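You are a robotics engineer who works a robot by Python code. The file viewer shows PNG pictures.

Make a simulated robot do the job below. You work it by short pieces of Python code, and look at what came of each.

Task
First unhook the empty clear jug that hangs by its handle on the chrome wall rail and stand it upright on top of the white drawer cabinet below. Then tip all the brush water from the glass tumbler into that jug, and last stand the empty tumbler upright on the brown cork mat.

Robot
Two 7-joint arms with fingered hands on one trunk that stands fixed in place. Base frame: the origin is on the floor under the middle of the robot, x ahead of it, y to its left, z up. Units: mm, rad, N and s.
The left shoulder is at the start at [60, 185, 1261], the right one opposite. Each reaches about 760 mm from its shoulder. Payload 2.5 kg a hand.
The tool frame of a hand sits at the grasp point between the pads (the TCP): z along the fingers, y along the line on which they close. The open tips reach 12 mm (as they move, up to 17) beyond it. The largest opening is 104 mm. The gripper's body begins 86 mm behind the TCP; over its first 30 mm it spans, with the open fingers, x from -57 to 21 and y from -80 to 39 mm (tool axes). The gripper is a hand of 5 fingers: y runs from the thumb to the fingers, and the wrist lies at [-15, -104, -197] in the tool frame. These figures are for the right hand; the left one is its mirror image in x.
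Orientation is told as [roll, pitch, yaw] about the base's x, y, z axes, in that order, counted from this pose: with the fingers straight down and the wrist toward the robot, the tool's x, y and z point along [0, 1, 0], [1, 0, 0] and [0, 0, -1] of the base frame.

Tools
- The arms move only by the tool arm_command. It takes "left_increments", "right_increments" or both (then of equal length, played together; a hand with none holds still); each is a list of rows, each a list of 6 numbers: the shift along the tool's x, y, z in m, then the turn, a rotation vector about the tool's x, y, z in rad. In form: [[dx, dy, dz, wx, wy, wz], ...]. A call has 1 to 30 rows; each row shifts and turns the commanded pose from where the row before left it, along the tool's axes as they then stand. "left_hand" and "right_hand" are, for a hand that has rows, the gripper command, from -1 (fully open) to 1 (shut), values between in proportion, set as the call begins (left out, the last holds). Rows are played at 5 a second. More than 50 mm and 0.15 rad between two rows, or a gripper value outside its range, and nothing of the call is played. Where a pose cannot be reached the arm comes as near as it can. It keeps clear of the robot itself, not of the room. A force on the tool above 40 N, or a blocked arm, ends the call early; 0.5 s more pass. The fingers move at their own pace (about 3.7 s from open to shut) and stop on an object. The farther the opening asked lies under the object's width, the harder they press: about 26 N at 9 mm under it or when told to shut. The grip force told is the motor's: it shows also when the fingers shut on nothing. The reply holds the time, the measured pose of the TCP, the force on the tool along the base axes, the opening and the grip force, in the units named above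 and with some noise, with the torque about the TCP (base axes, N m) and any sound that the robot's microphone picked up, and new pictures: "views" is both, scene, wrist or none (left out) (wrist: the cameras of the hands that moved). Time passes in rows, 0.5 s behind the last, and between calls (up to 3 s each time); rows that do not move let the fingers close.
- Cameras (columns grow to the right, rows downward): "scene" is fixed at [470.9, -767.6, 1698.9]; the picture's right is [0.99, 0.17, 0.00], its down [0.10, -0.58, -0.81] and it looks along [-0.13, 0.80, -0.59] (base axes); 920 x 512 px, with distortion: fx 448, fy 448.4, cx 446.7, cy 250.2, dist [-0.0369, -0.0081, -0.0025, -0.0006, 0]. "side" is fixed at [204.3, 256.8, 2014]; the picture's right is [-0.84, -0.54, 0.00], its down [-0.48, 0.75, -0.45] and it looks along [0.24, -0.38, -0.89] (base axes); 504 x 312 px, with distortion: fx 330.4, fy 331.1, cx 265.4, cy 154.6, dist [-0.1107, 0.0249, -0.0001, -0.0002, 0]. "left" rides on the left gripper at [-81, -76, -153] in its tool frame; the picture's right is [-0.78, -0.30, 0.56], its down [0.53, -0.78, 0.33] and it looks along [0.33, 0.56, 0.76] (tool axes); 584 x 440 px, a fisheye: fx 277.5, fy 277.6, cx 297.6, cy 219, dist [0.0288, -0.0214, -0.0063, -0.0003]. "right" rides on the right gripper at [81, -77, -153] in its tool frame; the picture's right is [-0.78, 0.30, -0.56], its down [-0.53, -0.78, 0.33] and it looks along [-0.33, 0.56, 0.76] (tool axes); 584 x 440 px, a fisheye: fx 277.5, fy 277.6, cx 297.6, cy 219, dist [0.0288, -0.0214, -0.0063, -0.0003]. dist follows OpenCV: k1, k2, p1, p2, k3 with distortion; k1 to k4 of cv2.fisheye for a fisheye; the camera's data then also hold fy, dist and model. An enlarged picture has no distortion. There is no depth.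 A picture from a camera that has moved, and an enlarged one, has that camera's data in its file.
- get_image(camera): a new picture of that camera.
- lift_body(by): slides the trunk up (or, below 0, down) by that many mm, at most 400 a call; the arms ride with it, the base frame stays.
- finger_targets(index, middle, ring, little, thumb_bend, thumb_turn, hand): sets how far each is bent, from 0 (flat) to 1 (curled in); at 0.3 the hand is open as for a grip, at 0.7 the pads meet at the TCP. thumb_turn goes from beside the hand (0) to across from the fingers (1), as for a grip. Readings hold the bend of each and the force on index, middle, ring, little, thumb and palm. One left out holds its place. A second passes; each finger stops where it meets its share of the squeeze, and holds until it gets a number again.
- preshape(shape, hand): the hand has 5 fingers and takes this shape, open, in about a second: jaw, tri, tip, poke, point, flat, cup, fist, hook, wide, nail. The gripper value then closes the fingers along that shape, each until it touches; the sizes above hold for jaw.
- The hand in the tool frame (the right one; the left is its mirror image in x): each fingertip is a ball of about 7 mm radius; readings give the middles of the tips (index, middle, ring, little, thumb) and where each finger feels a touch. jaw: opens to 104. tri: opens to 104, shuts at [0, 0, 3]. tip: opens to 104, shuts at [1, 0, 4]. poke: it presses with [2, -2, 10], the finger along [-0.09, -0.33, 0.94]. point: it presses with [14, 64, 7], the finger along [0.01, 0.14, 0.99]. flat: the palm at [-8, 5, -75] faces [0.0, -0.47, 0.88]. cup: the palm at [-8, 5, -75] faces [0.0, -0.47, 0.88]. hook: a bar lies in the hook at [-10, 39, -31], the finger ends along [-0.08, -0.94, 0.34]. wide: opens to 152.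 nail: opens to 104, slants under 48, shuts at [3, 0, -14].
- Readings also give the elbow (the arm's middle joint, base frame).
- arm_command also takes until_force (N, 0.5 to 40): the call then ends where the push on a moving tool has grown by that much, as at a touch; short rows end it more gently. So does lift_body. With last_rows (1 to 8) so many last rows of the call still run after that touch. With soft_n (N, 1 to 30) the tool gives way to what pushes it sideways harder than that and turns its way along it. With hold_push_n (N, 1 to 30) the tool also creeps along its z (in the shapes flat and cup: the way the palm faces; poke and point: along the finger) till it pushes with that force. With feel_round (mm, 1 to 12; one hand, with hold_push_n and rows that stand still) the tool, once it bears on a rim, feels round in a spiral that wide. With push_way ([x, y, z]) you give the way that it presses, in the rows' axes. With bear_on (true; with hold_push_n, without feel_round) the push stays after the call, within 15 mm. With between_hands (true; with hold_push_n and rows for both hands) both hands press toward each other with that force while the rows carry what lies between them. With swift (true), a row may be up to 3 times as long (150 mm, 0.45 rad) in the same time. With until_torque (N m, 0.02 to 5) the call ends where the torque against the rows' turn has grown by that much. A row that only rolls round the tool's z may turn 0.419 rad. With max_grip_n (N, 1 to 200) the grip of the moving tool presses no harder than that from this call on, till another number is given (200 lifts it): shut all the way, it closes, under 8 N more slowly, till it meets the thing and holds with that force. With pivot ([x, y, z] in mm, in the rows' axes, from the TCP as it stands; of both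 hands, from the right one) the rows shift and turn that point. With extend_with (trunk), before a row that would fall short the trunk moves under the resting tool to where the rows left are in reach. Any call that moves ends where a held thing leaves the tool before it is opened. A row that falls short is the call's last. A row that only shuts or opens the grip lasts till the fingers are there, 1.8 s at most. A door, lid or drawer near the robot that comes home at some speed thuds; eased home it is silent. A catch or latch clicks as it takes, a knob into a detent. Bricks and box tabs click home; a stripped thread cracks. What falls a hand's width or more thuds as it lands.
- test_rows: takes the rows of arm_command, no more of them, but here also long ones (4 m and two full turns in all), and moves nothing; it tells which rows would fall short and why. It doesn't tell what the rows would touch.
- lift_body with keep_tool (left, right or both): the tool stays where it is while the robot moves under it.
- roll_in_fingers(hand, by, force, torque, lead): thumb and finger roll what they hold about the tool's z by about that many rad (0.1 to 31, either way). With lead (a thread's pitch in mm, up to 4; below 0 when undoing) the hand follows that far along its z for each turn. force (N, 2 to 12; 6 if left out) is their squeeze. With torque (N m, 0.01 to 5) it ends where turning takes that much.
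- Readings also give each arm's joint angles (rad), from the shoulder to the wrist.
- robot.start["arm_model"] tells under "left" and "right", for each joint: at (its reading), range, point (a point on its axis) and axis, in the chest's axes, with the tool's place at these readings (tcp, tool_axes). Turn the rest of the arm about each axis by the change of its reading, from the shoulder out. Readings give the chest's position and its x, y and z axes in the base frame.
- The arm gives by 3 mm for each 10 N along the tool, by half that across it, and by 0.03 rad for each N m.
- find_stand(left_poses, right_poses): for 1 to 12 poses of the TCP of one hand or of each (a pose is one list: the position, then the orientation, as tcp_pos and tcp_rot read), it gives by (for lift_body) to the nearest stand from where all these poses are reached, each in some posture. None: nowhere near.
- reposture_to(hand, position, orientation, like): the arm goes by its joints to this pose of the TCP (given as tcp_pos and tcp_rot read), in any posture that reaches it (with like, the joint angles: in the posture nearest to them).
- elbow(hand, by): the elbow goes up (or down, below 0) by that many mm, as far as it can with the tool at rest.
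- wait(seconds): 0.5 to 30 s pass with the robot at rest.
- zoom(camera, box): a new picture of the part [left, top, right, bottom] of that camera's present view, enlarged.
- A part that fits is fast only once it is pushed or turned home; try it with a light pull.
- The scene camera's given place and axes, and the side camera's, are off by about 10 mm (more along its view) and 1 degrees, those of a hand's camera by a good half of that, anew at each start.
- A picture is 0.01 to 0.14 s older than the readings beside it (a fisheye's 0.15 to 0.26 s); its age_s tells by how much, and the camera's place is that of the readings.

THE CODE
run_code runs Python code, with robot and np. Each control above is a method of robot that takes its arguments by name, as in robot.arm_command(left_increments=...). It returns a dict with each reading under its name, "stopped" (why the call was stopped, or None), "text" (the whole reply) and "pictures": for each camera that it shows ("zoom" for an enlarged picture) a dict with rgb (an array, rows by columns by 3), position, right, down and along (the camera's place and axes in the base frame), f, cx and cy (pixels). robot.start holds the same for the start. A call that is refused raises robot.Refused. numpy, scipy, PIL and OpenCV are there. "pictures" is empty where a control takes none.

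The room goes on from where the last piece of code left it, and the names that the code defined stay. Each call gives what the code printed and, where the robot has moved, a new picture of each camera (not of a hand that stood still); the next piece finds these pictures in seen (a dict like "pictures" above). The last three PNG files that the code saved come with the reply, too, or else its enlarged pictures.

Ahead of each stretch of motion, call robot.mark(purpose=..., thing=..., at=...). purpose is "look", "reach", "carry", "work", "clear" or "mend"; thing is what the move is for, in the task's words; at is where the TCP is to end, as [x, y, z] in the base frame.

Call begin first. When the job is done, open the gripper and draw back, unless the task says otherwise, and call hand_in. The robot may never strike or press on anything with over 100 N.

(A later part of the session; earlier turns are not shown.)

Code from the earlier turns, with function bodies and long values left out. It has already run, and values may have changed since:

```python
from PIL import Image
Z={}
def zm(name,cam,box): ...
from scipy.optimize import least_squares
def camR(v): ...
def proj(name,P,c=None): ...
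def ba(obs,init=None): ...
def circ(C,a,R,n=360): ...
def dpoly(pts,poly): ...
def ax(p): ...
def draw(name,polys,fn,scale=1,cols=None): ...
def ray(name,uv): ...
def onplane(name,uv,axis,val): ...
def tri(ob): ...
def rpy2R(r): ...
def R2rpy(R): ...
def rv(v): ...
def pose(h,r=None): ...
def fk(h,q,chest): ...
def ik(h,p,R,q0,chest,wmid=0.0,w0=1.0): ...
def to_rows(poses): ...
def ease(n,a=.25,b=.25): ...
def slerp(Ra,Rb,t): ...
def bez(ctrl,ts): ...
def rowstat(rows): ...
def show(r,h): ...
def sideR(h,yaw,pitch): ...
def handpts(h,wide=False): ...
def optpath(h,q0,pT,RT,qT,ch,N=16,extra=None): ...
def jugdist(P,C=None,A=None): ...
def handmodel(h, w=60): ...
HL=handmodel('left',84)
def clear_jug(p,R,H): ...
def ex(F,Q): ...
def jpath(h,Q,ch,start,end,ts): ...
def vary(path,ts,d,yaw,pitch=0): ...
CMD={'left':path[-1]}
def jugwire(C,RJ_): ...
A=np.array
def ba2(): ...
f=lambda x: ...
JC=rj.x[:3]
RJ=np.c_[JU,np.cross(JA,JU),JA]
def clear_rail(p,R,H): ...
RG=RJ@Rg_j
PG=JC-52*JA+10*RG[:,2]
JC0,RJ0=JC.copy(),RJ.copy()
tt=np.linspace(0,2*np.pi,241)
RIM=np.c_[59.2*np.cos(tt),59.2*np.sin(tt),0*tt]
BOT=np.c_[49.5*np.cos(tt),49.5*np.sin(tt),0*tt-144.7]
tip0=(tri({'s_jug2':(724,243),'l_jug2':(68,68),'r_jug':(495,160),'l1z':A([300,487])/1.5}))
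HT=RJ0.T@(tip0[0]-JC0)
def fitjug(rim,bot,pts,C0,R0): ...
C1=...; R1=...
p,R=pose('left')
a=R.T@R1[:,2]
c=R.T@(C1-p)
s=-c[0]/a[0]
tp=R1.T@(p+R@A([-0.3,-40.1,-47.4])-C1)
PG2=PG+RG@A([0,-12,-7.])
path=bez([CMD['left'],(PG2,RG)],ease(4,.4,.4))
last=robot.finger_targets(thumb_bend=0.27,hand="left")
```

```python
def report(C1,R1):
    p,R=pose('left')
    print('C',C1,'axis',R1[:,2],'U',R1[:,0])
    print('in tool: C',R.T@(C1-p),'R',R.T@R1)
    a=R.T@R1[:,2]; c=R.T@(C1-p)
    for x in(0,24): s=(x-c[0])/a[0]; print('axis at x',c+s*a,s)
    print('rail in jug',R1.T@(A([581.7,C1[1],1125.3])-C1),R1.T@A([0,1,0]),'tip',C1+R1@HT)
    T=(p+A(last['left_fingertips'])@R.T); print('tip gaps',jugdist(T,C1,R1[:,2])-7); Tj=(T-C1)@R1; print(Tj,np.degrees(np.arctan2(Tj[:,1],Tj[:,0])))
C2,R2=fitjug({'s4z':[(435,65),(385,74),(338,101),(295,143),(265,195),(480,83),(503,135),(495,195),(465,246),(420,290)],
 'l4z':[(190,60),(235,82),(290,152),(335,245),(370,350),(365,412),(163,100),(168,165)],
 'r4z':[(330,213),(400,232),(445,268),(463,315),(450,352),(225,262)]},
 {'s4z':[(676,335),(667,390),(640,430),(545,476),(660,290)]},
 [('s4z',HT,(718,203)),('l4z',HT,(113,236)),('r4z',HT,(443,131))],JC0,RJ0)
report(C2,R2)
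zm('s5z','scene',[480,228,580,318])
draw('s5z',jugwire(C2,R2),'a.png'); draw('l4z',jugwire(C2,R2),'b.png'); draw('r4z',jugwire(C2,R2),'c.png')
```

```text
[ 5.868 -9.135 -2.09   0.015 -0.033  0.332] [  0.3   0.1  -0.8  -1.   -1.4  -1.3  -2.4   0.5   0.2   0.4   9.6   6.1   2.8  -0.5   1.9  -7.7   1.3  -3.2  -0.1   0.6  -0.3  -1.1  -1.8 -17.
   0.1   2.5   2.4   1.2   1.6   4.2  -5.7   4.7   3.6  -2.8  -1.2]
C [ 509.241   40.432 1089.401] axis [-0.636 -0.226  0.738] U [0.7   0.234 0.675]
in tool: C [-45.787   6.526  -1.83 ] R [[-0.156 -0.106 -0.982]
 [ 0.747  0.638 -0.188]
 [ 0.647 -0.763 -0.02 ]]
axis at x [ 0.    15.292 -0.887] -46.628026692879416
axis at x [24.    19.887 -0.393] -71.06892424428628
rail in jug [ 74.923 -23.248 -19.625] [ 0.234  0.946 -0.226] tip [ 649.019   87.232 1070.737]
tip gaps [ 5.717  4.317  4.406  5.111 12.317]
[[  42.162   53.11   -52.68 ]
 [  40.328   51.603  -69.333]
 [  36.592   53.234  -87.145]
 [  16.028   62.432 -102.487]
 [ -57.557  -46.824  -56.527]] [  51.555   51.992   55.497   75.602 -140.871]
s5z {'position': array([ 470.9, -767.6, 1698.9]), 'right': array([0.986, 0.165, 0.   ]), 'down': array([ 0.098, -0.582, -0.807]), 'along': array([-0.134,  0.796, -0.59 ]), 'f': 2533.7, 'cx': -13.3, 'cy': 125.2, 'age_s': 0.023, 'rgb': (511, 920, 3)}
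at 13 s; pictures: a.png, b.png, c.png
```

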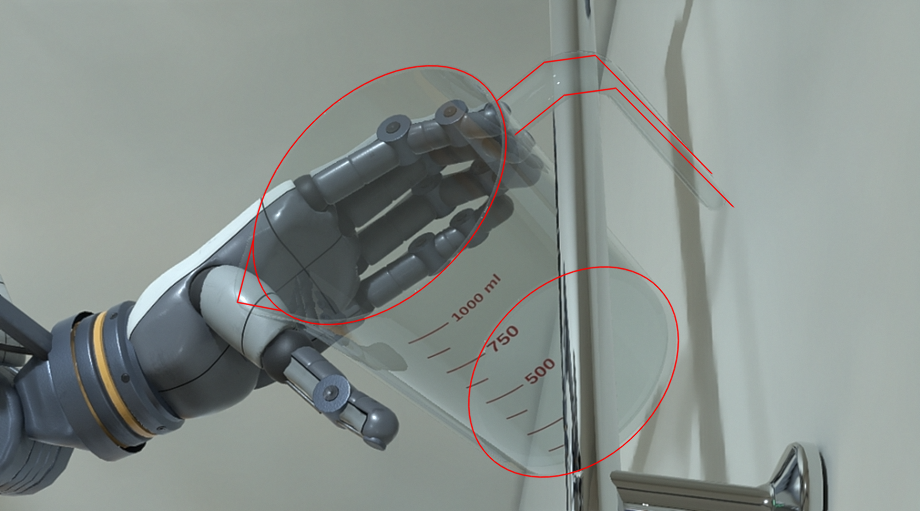

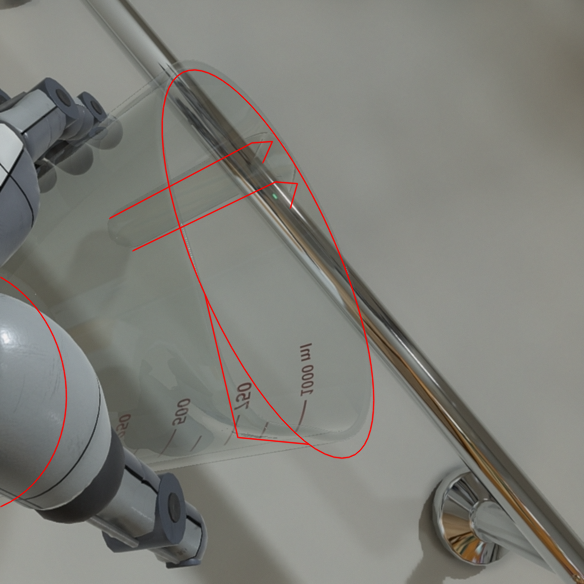

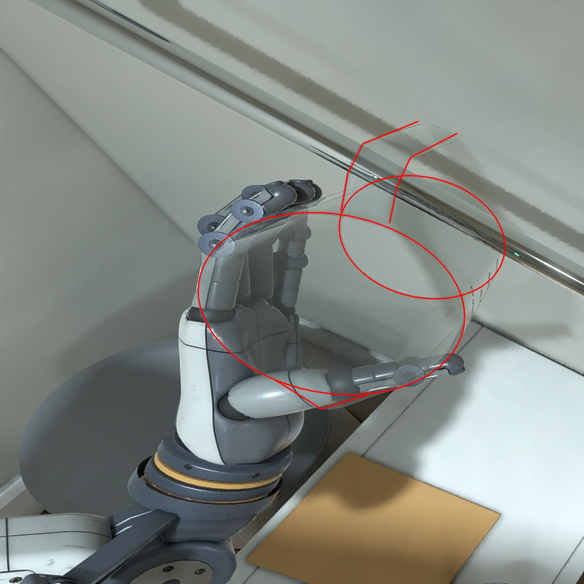

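```python
last=robot.finger_targets(index=0.38,middle=0.38,ring=0.38,little=0.3,thumb_bend=0.48,hand="left"); show(last,'left')
zm('s6z','scene',[480,228,580,318]); zm('l6z','left',[215,125,455,365]); zm('r6z','right',[25,160,135,270])
```

```text
stopped None t 14.3 chest [-1.4, -0.6, 1260.8]
  left_tcp_pos [533.0, 40.1, 1049.9]
  left_tcp_rot [-2.036, -0.382, 1.086]
  left_contact_force [-0.7, 0.9, 0.5]
  left_mean force [-1.3, 0.67, -0.16]
  left_moment [-0.01, 0.0, 0.13]
  left_width 121.9
  left_finger_force 5.1
  left_shape fingers
  left_bend [0.19, 0.22, 0.21, 0.12, 0.1, 1.0]
  left_finger forces [0.1, 2.5, 3.2, 0.2, 5.4, 0.0]
  left_fingertips [[-8.4, 76.0, -8.1], [10.8, 73.4, -5.0], [28.9, 72.8, -8.8], [46.8, 68.9, -27.4], [16.5, -58.0, -1.0]]
  left_touch [None, [10.6, 67.9, -3.1], [29.5, 67.8, -8.1], [46.8, 51.9, -37.1], [6.8, -38.8, -37.0]]
  left_joint angles [0.649, 0.291, -1.459, 1.126, 1.595, 1.464, 0.648]
  left_elbow [223.1, 243.7, 1050.8]
s6z {'position': array([ 470.9, -767.6, 1698.9]), 'right': array([0.986, 0.165, 0.   ]), 'down': array([ 0.098, -0.582, -0.807]), 'along': array([-0.134,  0.796, -0.59 ]), 'f': 2533.7, 'cx': -13.3, 'cy': 125.2, 'age_s': 0.035, 'rgb': (511, 920, 3)}
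l6z {'position': array([ 347.6,   55.6, 1024.5]), 'right': array([-0.16 , -0.622,  0.766]), 'down': array([ 0.195, -0.781, -0.593]), 'along': array([0.968, 0.055, 0.246]), 'f': 556.3, 'cx': 188.9, 'cy': 219.1, 'age_s': 0.156, 'rgb': (584, 584, 3)}
r6z {'position': array([ 406.5, -140.1, 1630.7]), 'right': array([ 0.295, -0.776,  0.557]), 'down': array([-0.777, -0.534, -0.334]), 'along': array([ 0.557, -0.334, -0.76 ]), 'f': 664.0, 'cx': 1020.7, 'cy': 307.4, 'age_s': 0.184, 'rgb': (584, 584, 3)}
at 14 s; pictures: scene, left, side, 068_zoom.png, 069_zoom.png, 070_zoom.png
```

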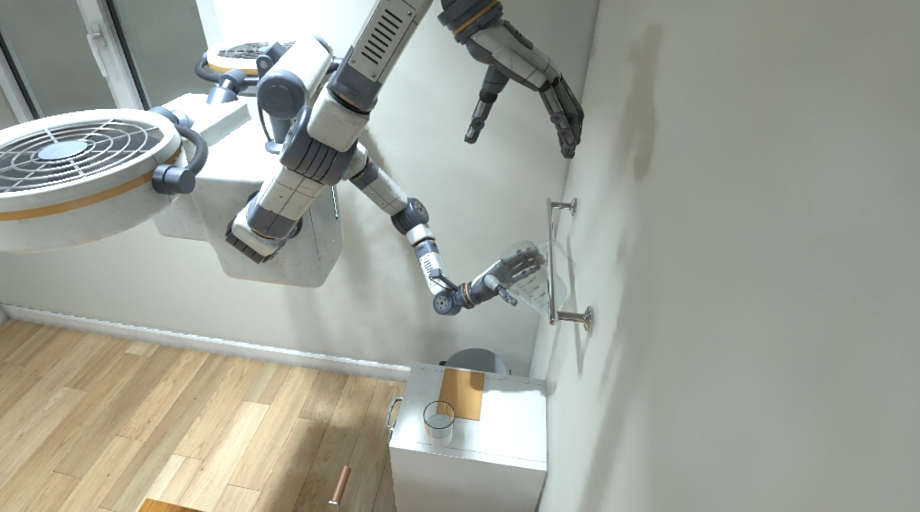

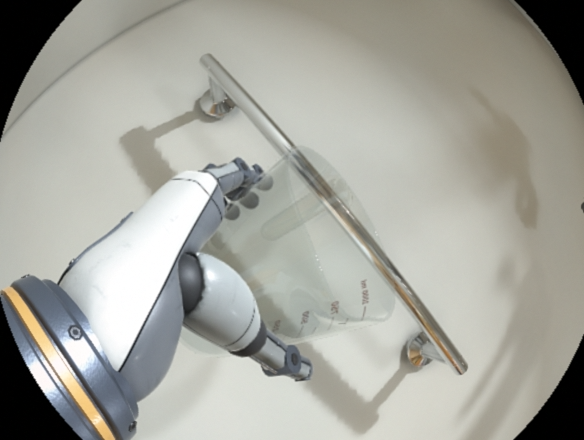

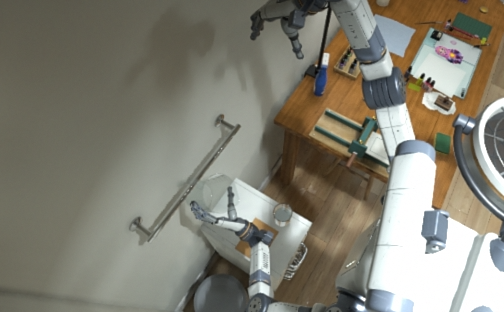

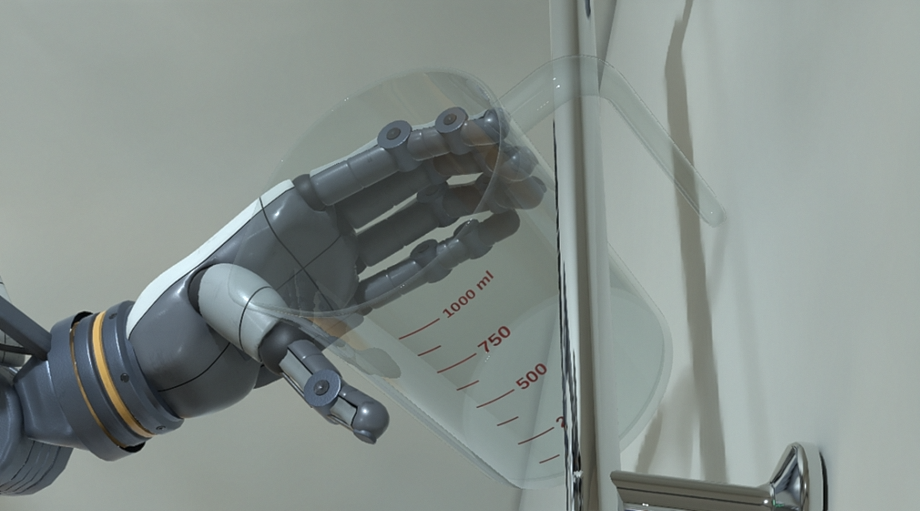

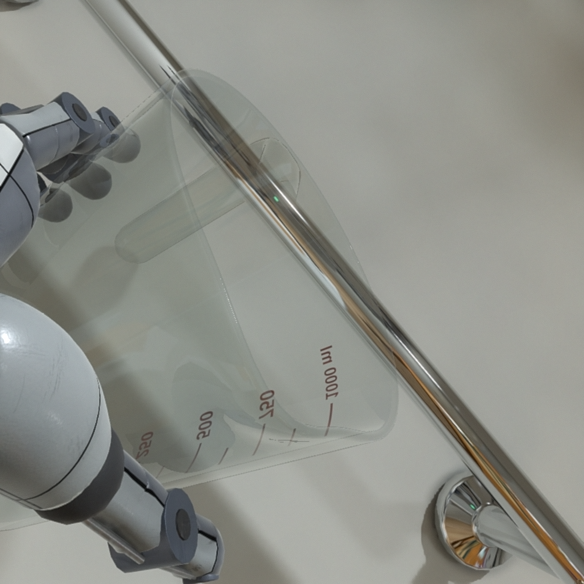

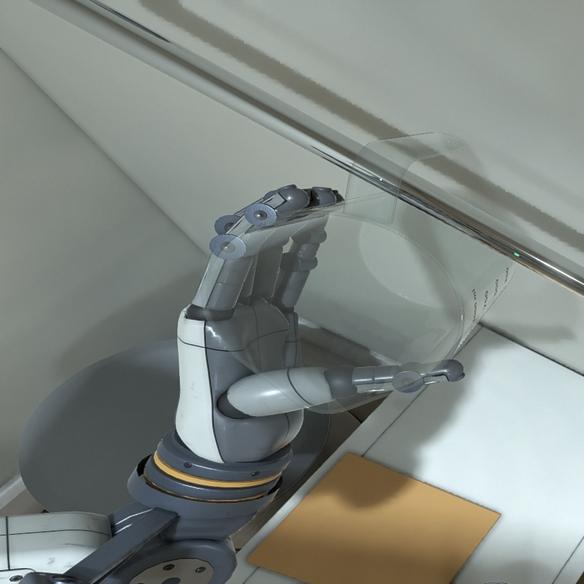

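```python
last=robot.wait(seconds=0.5); show(last,'left')
C3,R3=fitjug({'s6z':[(435,68),(385,77),(345,100),(295,145),(263,200),(480,85),(500,135),(492,192),(463,242),(420,283),(350,315)],
 'l6z':[(190,69),(240,92),(295,155),(345,240),(385,335),(396,415),(165,110),(173,172)],
 'r6z':[(330,213),(400,234),(445,272),(463,320),(450,358),(225,262)]},
 {'s6z':[(671,345),(662,400),(635,440),(535,488),(655,300)]},
 [('s6z',HT,(716,219)),('l6z',HT,(121,252)),('r6z',HT,(453,140))],C2,R2)
report(C3,R3)
zm('s7z','scene',[480,228,580,318]); zm('l7z','left',[215,125,455,365]); zm('d7z','side',[170,150,290,270])
draw('s7z',jugwire(C3,R3),'a.png'); draw('l7z',jugwire(C3,R3),'b.png'); draw('d7z',jugwire(C3,R3),'c.png',2)
```

```text
stopped None t 14.8 chest [-1.3, -0.7, 1260.8]
  left_tcp_pos [533.0, 39.9, 1049.8]
  left_tcp_rot [-2.038, -0.379, 1.083]
  left_contact_force [-0.4, 1.1, 0.5]
  left_mean force [-0.84, 1.12, -0.06]
  left_moment [-0.06, -0.01, 0.12]
  left_width 121.1
  left_finger_force 5.3
  left_shape fingers
  left_bend [0.19, 0.22, 0.22, 0.14, 0.09, 1.0]
  left_finger forces [0.0, 2.3, 2.8, 1.2, 5.5, 0.0]
  left_fingertips [[-8.4, 76.0, -8.1], [10.8, 73.4, -5.0], [28.9, 72.4, -9.1], [45.7, 67.3, -27.5], [16.7, -56.7, -1.1]]
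  left_touch [None, [11.3, 67.3, -2.8], [28.4, 66.2, -7.7], [46.2, 51.2, -37.3], [6.2, -39.0, -36.6]]
  left_joint angles [0.649, 0.291, -1.461, 1.126, 1.595, 1.463, 0.648]
  left_elbow [223.1, 243.7, 1050.8]
[-1.517 -1.07   0.533 -0.035  0.011 -0.041] [  1.4   1.8  -0.3  -0.7  -3.1   0.   -1.9   2.3   3.6   2.9  -0.7   4.    2.4   1.6   1.1   3.2   1.5   2.4   1.1   1.2   0.5  -0.6   0.1   0.5
 -13.8  -1.4   0.3   0.4  -0.5   4.2   6.5  -5.5   5.4   1.   -1.1  -2.2]
C [ 507.724   39.362 1089.935] axis [-0.636 -0.173  0.752] U [0.716 0.229 0.659]
in tool: C [-47.304   3.402  -0.864] R [[-0.132 -0.063 -0.989]
 [ 0.744  0.653 -0.141]
 [ 0.655 -0.754 -0.04 ]]
axis at x [ 0.    10.154  1.028] -47.82073618423021
axis at x [24.    13.58   1.988] -72.0829742163486
rail in jug [ 76.297 -21.961 -20.486] [ 0.229  0.958 -0.173] tip [ 649.055   79.726 1068.191]
tip gaps [ 4.674  0.17  -1.626 -0.758  6.61 ]
[[ 44.109  50.434 -48.447]
 [ 41.664  45.185 -67.195]
 [ 35.839  46.484 -84.796]
 [ 17.767  55.974 -99.967]
 [-53.332 -43.124 -54.817]] [  48.828   47.322   52.368   72.39  -141.041]
s7z {'position': array([ 470.9, -767.6, 1698.9]), 'right': array([0.986, 0.165, 0.   ]), 'down': array([ 0.098, -0.582, -0.807]), 'along': array([-0.134,  0.796, -0.59 ]), 'f': 2533.7, 'cx': -13.3, 'cy': 125.2, 'age_s': 0.043, 'rgb': (511, 920, 3)}
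l7z {'position': array([ 347.6,   55.5, 1024.5]), 'right': array([-0.16 , -0.622,  0.766]), 'down': array([ 0.195, -0.781, -0.594]), 'along': array([0.968, 0.054, 0.246]), 'f': 556.3, 'cx': 188.9, 'cy': 219.1, 'age_s': 0.164, 'rgb': (584, 584, 3)}
d7z {'position': array([ 204.3,  256.8, 2014. ]), 'right': array([-0.845, -0.536,  0.   ]), 'down': array([-0.478,  0.754, -0.449]), 'along': array([ 0.241, -0.38 , -0.893]), 'f': 843.2, 'cx': 344.6, 'cy': 11.7, 'age_s': 0.023, 'rgb': (313, 504, 3)}
at 15 s; pictures: scene, side, a.png, b.png, c.png
```

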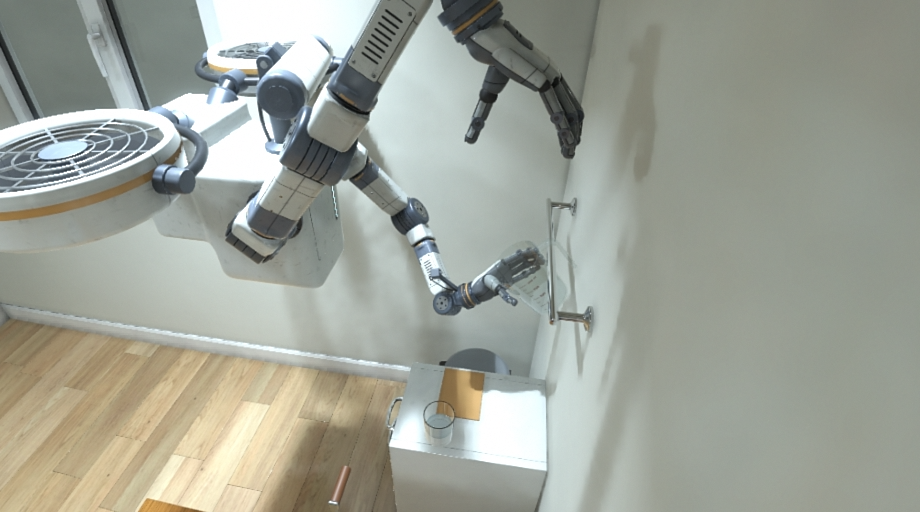

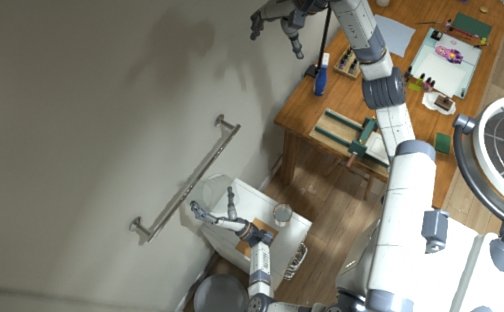

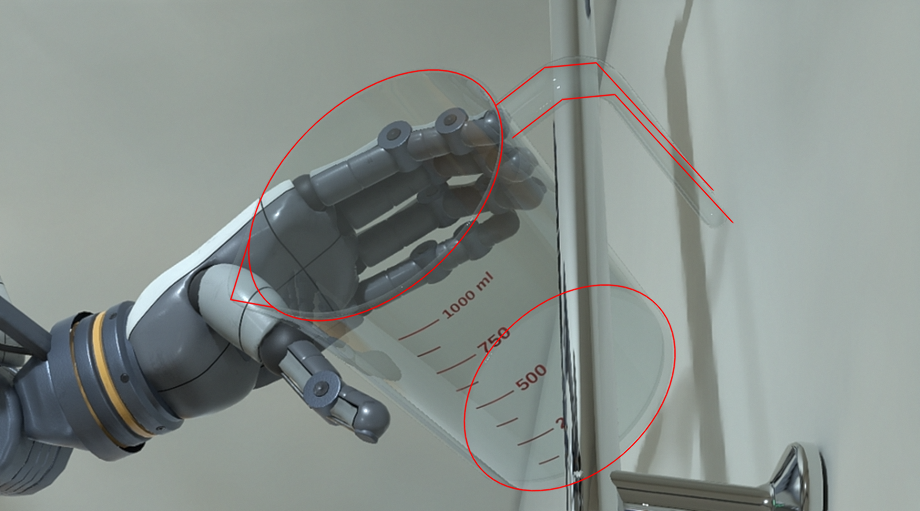

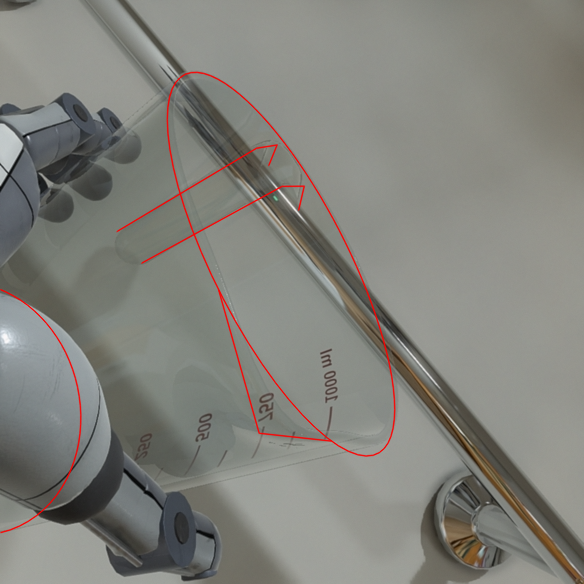

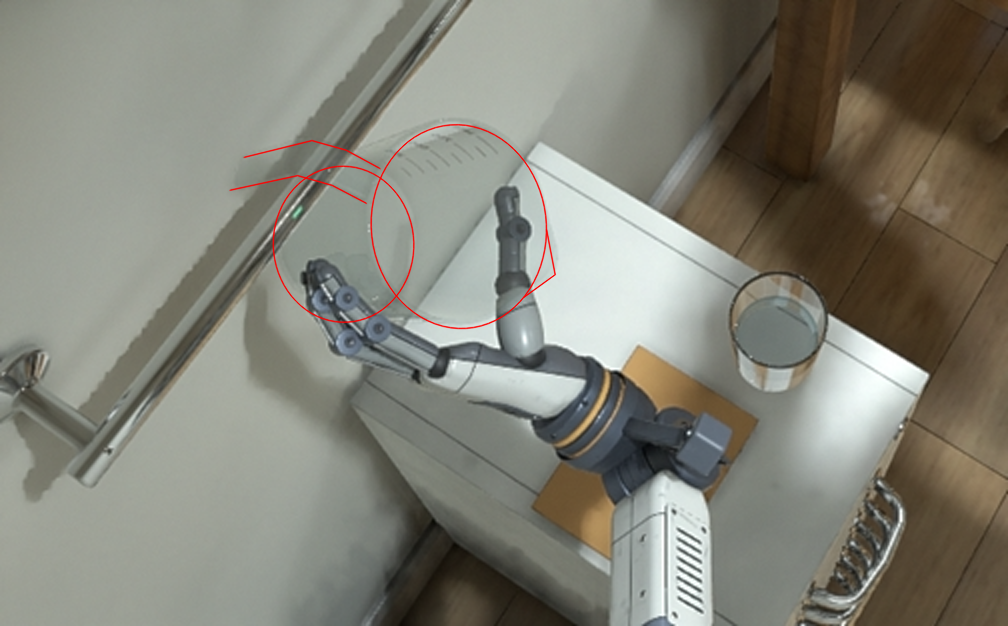

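```python
last=robot.finger_targets(index=0.55,middle=0.55,ring=0.55,little=0.45,thumb_bend=0.65,hand="left"); show(last,'left'); print(last['text'][-400:])
zm('s8z','scene',[480,228,580,318]); zm('l8z','left',[215,125,455,365])
draw('s8z',jugwire(C3,R3),'a.png'); draw('l8z',jugwire(C3,R3),'b.png')
```

```text
stopped None t 15.8 chest [-1.1, -0.8, 1260.8]
  left_tcp_pos [533.3, 38.7, 1049.4]
  left_tcp_rot [-2.037, -0.38, 1.079]
  left_contact_force [0.6, 0.1, -0.9]
  left_mean force [-0.59, 0.54, 0.0]
  left_moment [-0.02, -0.01, 0.02]
  left_width 119.0
  left_finger_force 3.4
  left_shape fingers
  left_bend [0.28, 0.25, 0.25, 0.24, 0.2, 1.0]
  left_finger forces [2.4, 0.2, 0.0, 0.6, 3.3, 0.0]
  left_fingertips [[-9.7, 64.6, -2.0], [11.0, 67.6, 0.3], [28.1, 67.6, -4.3], [45.1, 61.3, -21.8], [21.8, -64.7, -5.3]]
  left_touch [[-8.2, 59.9, -1.0], None, None, [45.6, 45.7, -32.2], [8.9, -43.8, -33.8]]
  left_joint angles [0.649, 0.291, -1.461, 1.124, 1.595, 1.461, 0.651]
  left_elbow [222.6, 242.1, 1052.2]
.0, 0.1, 0.0, 0.1]
right_fingertips: [[6.2, 58.0, 3.0], [-11.3, 59.4, 3.9], [-28.3, 59.4, -0.8], [-42.7, 57.5, -18.9], [0.7, -58.7, 2.4]]
right_joint angles: [2.412, 0.323, -1.244, 0.48, -1.834, 1.911, -2.998]
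right_elbow: [231.2, -253.1, 1458.4]
trunk travel left (down, up): [-656.0, 284.0]
chest position: [-1.1, -0.8, 1260.8]
chest axes: [[1.0, 0.0, -0.0001], [0.0, 1.0, 0.0], [0.0001, 0.0, 1.0]]
s8z {'position': array([ 470.9, -767.6, 1698.9]), 'right': array([0.986, 0.165, 0.   ]), 'down': array([ 0.098, -0.582, -0.807]), 'along': array([-0.134,  0.796, -0.59 ]), 'f': 2533.7, 'cx': -13.3, 'cy': 125.2, 'age_s': 0.022, 'rgb': (511, 920, 3)}
l8z {'position': array([ 348.2,   56.3, 1023.4]), 'right': array([-0.164, -0.622,  0.766]), 'down': array([ 0.193, -0.782, -0.593]), 'along': array([0.967, 0.051, 0.248]), 'f': 556.3, 'cx': 188.9, 'cy': 219.1, 'age_s': 0.176, 'rgb': (584, 584, 3)}
at 16 s; pictures: scene, side, a.png, b.png
```

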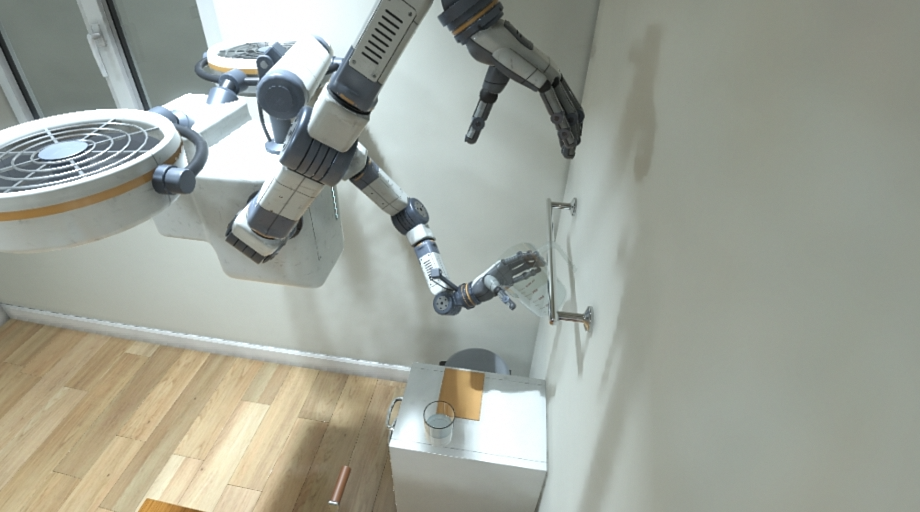

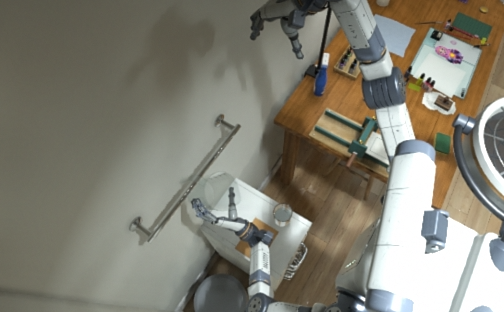

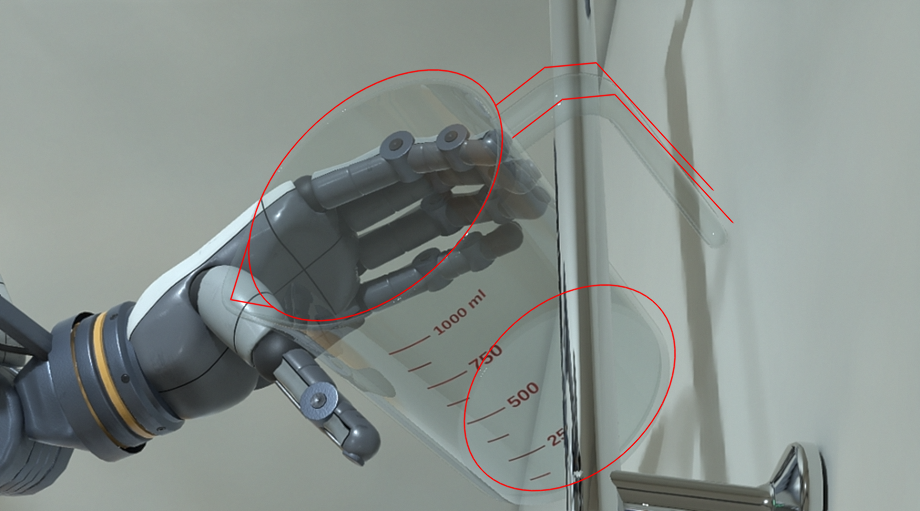

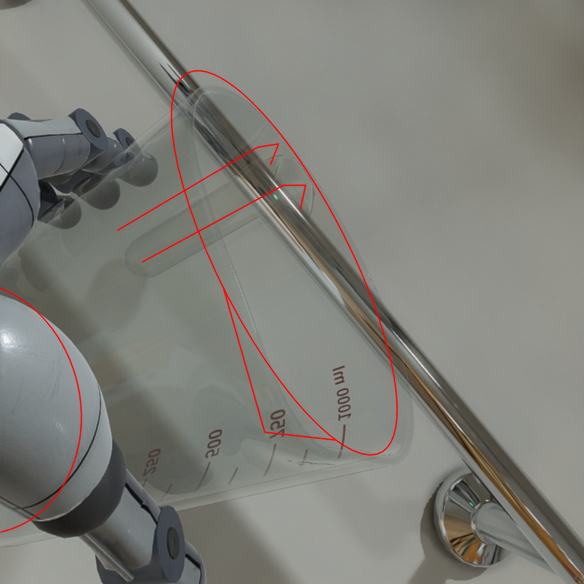

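```python
robot.mark(purpose="mend",thing="the grip on the clear jug",at=PG2.round().tolist())
last=robot.preshape(shape="wide",hand="left"); show(last,'left')
```

```text
stopped None t 16.6 chest [-1.2, -0.8, 1260.8]
  left_tcp_pos [533.2, 38.7, 1049.7]
  left_tcp_rot [-2.037, -0.38, 1.079]
  left_contact_force [-0.4, 0.1, -0.2]
  left_moment [0.0, -0.04, 0.03]
  left_width 125.6
  left_finger_force 0.1
  left_shape wide
  left_bend [0.19, 0.16, 0.16, 0.0, 0.0, 0.97]
  left_finger forces [0.1, 0.0, 0.0, 0.0, 0.8, 0.0]
  left_fingertips [[-7.1, 76.3, -9.8], [11.0, 82.0, -12.0], [27.8, 80.1, -13.1], [45.3, 77.3, -37.2], [12.6, -81.8, -13.3]]
  left_touch [None, None, None, None, [-6.3, -40.2, -44.8]]
  left_joint angles [0.651, 0.291, -1.461, 1.126, 1.593, 1.461, 0.651]
  left_elbow [222.6, 242.1, 1052.2]
at 17 s; pictures: scene, left, side
```

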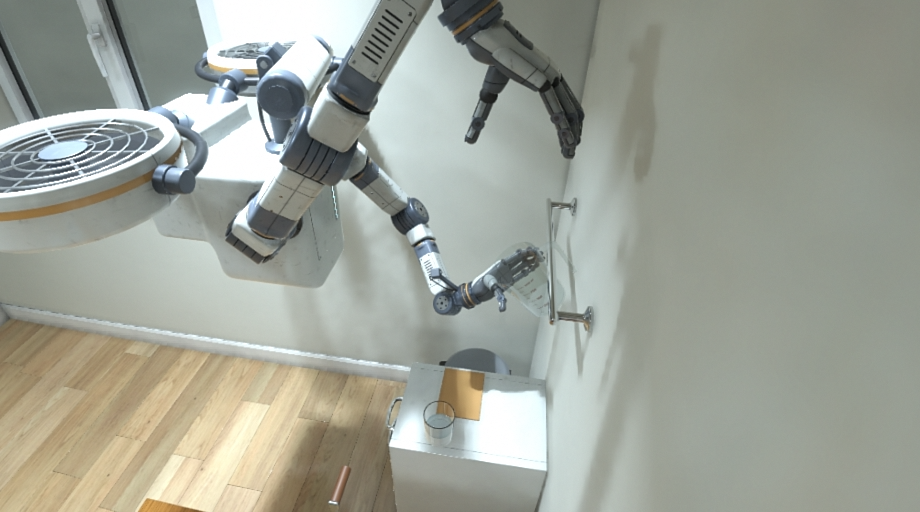

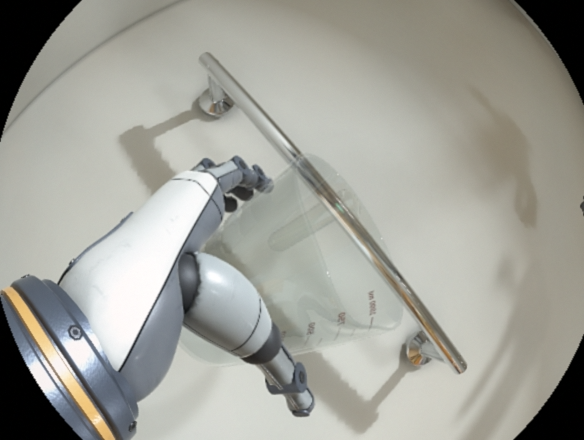

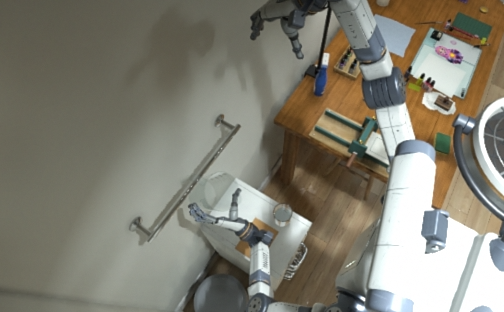

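```python
zm('s9z','scene',[480,228,580,318]); zm('l9z','left',[215,125,455,365]); zm('r9z','right',[25,160,135,270])
```

```text
s9z {'position': array([ 470.9, -767.6, 1698.9]), 'right': array([0.986, 0.165, 0.   ]), 'down': array([ 0.098, -0.582, -0.807]), 'along': array([-0.134,  0.796, -0.59 ]), 'f': 2533.7, 'cx': -13.3, 'cy': 125.2, 'age_s': 0.039, 'rgb': (511, 920, 3)}
l9z {'position': array([ 348. ,   56.5, 1023.5]), 'right': array([-0.165, -0.622,  0.766]), 'down': array([ 0.193, -0.782, -0.593]), 'along': array([0.967, 0.05 , 0.249]), 'f': 556.3, 'cx': 188.9, 'cy': 219.1, 'age_s': 0.16, 'rgb': (584, 584, 3)}
r9z {'position': array([ 406.7, -140.3, 1630.6]), 'right': array([ 0.295, -0.777,  0.557]), 'down': array([-0.777, -0.534, -0.334]), 'along': array([ 0.557, -0.334, -0.761]), 'f': 664.0, 'cx': 1020.7, 'cy': 307.4, 'age_s': 0.188, 'rgb': (584, 584, 3)}
at 17 s; pictures: 083_zoom.png, 084_zoom.png, 085_zoom.png
```

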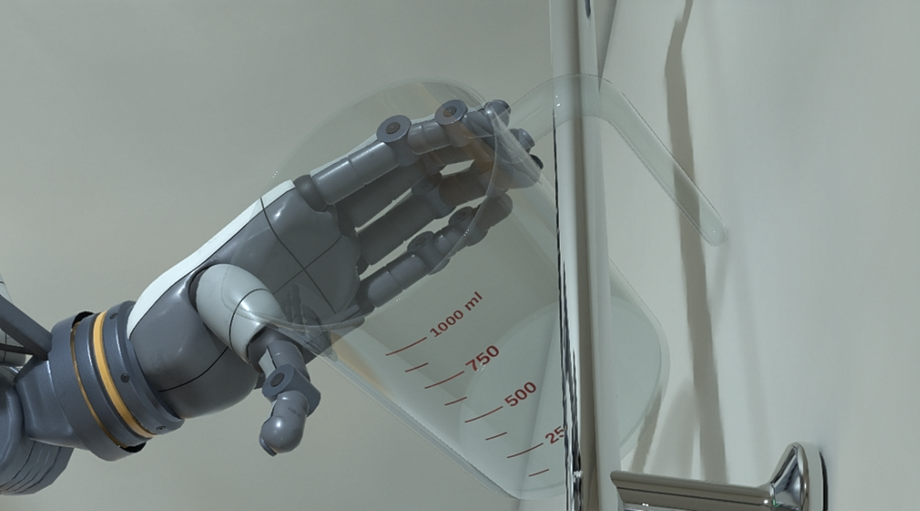

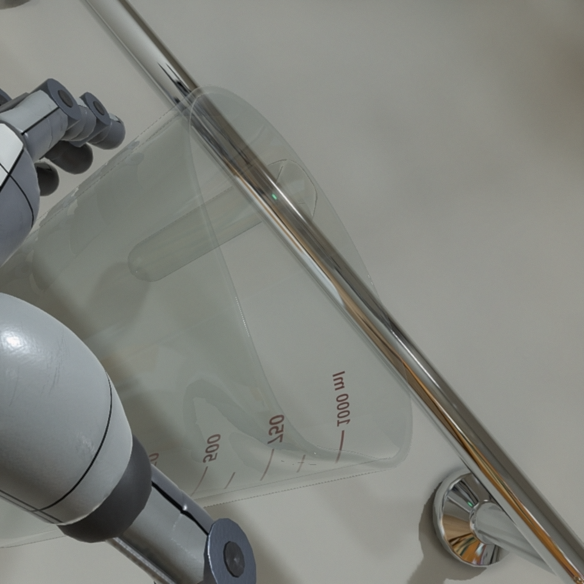

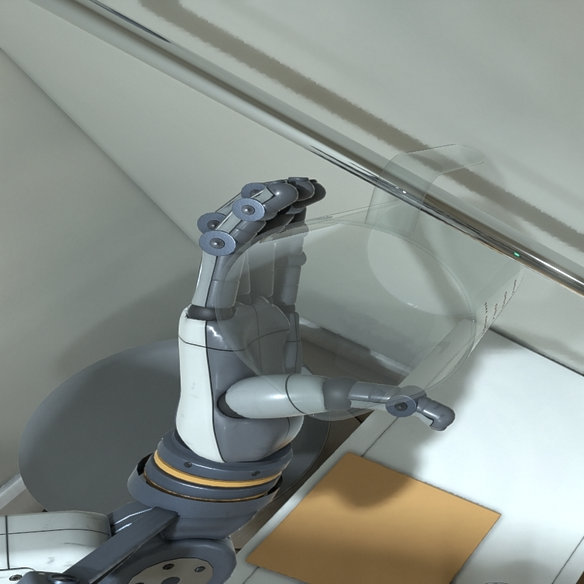

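```python
C4,R4=fitjug({'s9z':[(425,79),(375,88),(330,113),(290,153),(255,215),(470,93),(496,145),(488,200),(460,250),(415,293),(350,322)],
 'l9z':[(208,86),(258,110),(312,175),(358,255),(398,350),(411,432),(190,130),(205,205)],
 'r9z':[(335,221),(405,238),(455,275),(476,325),(462,368),(230,268),(218,310)]},
 {'s9z':[(668,360),(659,412),(630,453),(525,498),(650,312)]},
 [('s9z',HT,(717,238)),('l9z',HT,(133,271)),('r9z',HT,(476,152))],C3,R3)
report(C4,R4)
p,R=pose('left'); tp=R4.T@(p+R@A(last['left_touch'][4])-C4); print('touch',tp)
print('hook point',C4+R4@A([85,0,-20]))
hk=C4+R4@A([85,0,-20]); Cn=JC0+[0,hk[1]-JC0[1],0]
for psi in (20,15,10):
    Rg=sideR('left',np.radians(-psi),np.radians(5)); Rn=RJ0@Rg; Pn=Cn-58*RJ0[:,2]+Rn@A([0,-4,3]); Pb=Pn-40*Rn[:,2]
    path=bez([CMD['left'],(CMD['left'][0]-35*R4[:,0],slerp(RG,Rn,.4)),(Pb,Rn)],ease(8,.3,.3))
    P1=Pn+120*RJ0[:,2]+8*RJ0[:,0]
    print(psi,Pb,robot.test_rows(left_increments=to_rows(path+[(Pn,Rn),(P1,Rn),(P1+[-35,10,0],rv([0,0,-.1])@rv([0,.15,0])@Rn),(A([430,50,1060.]),rv([0,0,-.3])@rv([0,.45,0])@Rn),(A([450,40,950.]),rv([0,0,-.35])@Rg)]))['text'].split('\n')[0])
    print([round((jugdist(p+HL[:,:3]@R.T,C4,R4[:,2])-HL[:,3]).min()) for p,R in path],[round((jugdist(p+HL[:,:3]@R.T,Cn,RJ0[:,2])-HL[:,3]).min()) for p,R in path])
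```

```text
[-1.245 -7.245 -0.002  0.054  0.02  -0.055] [ 0.2  2.4  2.6  0.3 -2.3 -2.1 -3.  -0.4  0.8 -0.2 -4.8  2.8  0.   0.3  0.4  2.  -1.3  1.9 -0.4  1.4  1.5  1.7  2.6  3.6 -6.  -4.5 -0.8  1.4  0.7
 -1.5  2.2  8.5 -1.6  8.   1.9 -3.6 -2.3]
C [ 506.478   32.118 1089.932] axis [-0.631 -0.179  0.755] U [0.74  0.153 0.655]
in tool: C [-48.669  -2.184   1.601] R [[-0.122 -0.081 -0.989]
 [ 0.693  0.707 -0.144]
 [ 0.711 -0.703 -0.03 ]]
axis at x [0.    4.885 3.096] -49.20232738875993
axis at x [24.     8.37   3.833] -73.46530334536226
rail in jug [ 78.819 -16.258 -20.793] [ 0.153  0.972 -0.179] tip [ 649.422   65.826 1067.405]
tip gaps [10.733 15.278 12.346 18.187 26.803]
[[  41.183   60.107  -52.047]
 [  41.352   64.214  -70.702]
 [  37.197   62.283  -87.014]
 [  15.988   75.826 -103.19 ]
 [ -73.251  -50.753  -48.715]] [  55.583   57.22    59.154   78.094 -145.283]
touch [-64.501   2.317 -35.039]
hook point [ 581.983   48.722 1130.532]
20 [ 511.503   57.519 1026.441] every row is in reach
[9, 12, 10, 11, 14, 19, 26, 33, 32] [6, 5, 4, 4, 7, 12, 19, 26, 29]
15 [ 511.018   54.347 1026.032] every row is in reach
[9, 12, 10, 11, 14, 20, 27, 33, 32] [6, 5, 4, 4, 7, 13, 20, 27, 29]
10 [ 510.746   51.132 1025.804] every row is in reach
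[9, 12, 10, 11, 15, 20, 27, 33, 31] [6, 5, 4, 4, 7, 13, 20, 27, 29]
at 17 s; pictures: scene, left, side
```

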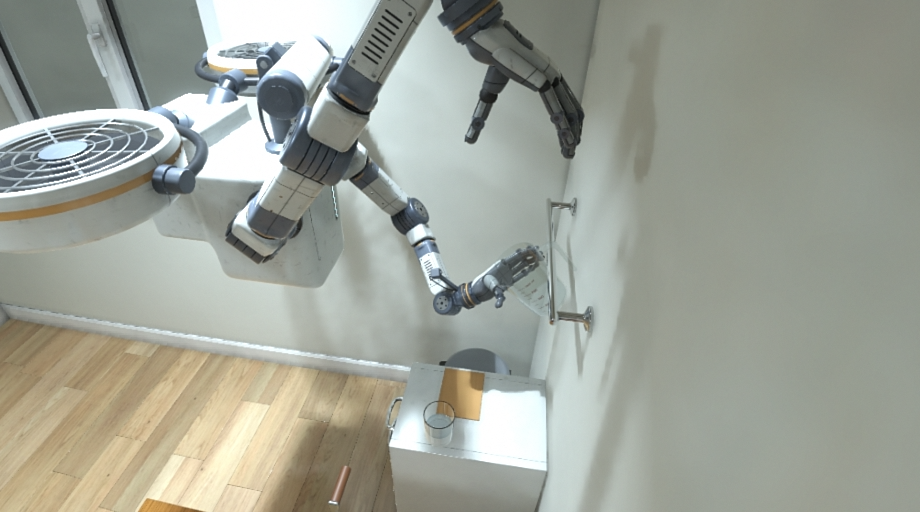

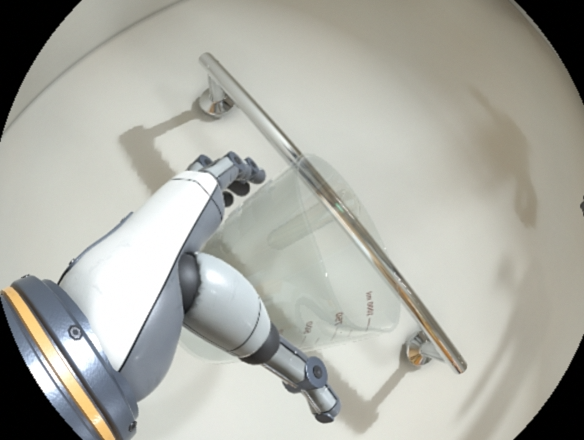

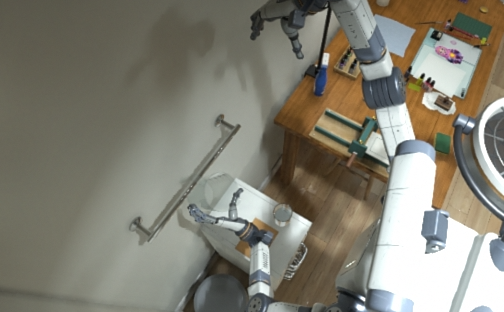

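```python
psi=10
Rg=sideR('left',np.radians(-psi),np.radians(5)); Rn=RJ0@Rg; Pn=Cn-58*RJ0[:,2]+Rn@A([0,-4,3]); Pb=Pn-36*Rn[:,2]+[0,-3,0]
path=bez([CMD['left'],(CMD['left'][0]-30*R4[:,0],slerp(RG,Rn,.4)),(Pb,Rn)],ease(8,.3,.3)); rows=to_rows(path); print(rowstat(rows))
robot.mark(purpose="mend",thing="the grip on the clear jug",at=Pn.round().tolist())
last=robot.arm_command(left_increments=rows); CMD['left']=path[-1]; show(last,'left')
```

```text
(8, np.float64(6.90372134819937), np.float64(0.07631416911687003))
stopped stopped in row 1 (left hand): the held thing left the tool; the commanded pose is now the measured one t 17.7 chest [-1.2, -0.8, 1260.8]
  left_tcp_pos [531.9, 37.4, 1047.7]
  left_tcp_rot [-2.042, -0.376, 1.091]
  left_contact_force [0.1, -0.1, -0.7]
  left_moment [0.01, 0.03, 0.0]
  left_width 151.6
  left_finger_force 0.1
  left_shape wide
  left_bend [0.14, 0.16, 0.13, 0.0, 0.0, 1.0]
  left_finger forces [0.1, 0.0, 0.1, 0.0, 0.1, 0.1]
  left_fingertips [[-5.8, 81.7, -14.0], [11.8, 82.7, -13.2], [28.3, 83.9, -16.7], [46.1, 79.1, -37.4], [1.2, -81.8, -14.6]]
  left_joint angles [0.644, 0.279, -1.457, 1.114, 1.593, 1.473, 0.651]
  left_elbow [220.3, 241.2, 1051.2]
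  left joints allow a turn about the tool's z of [0.698, -4.189]
  stopped in row 1 (left hand) the held thing left the tool; the commanded pose is now the measured one
at 18 s; pictures: scene, side
```

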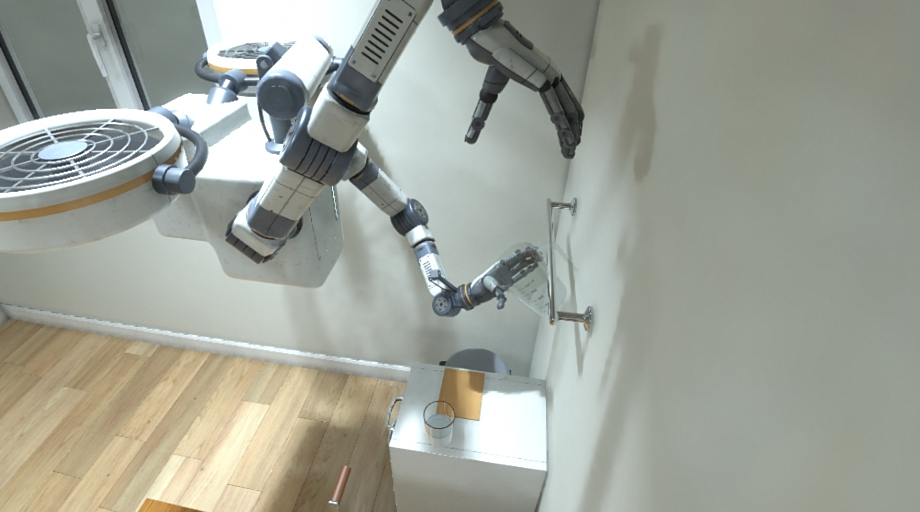

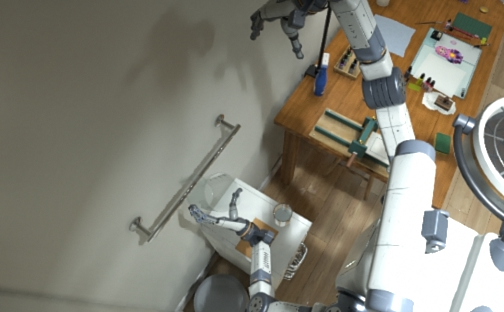

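```python
zm('sAz','scene',[480,228,580,318]); zm('lAz','left',[215,125,455,365]); zm('rAz','right',[25,160,135,270])
```

```text
sAz {'position': array([ 470.9, -767.6, 1698.9]), 'right': array([0.986, 0.165, 0.   ]), 'down': array([ 0.098, -0.582, -0.807]), 'along': array([-0.134,  0.796, -0.59 ]), 'f': 2533.7, 'cx': -13.3, 'cy': 125.2, 'age_s': 0.033, 'rgb': (511, 920, 3)}
lAz {'position': array([ 345.3,   53.8, 1022.9]), 'right': array([-0.16 , -0.617,  0.77 ]), 'down': array([ 0.199, -0.785, -0.587]), 'along': array([0.967, 0.059, 0.248]), 'f': 556.3, 'cx': 188.9, 'cy': 219.1, 'age_s': 0.154, 'rgb': (584, 584, 3)}
rAz {'position': array([ 406.8, -140.3, 1630.6]), 'right': array([ 0.295, -0.777,  0.557]), 'down': array([-0.777, -0.534, -0.334]), 'along': array([ 0.556, -0.334, -0.761]), 'f': 664.0, 'cx': 1020.7, 'cy': 307.4, 'age_s': 0.182, 'rgb': (584, 584, 3)}
at 18 s; pictures: 092_zoom.png, 093_zoom.png, 094_zoom.png
```

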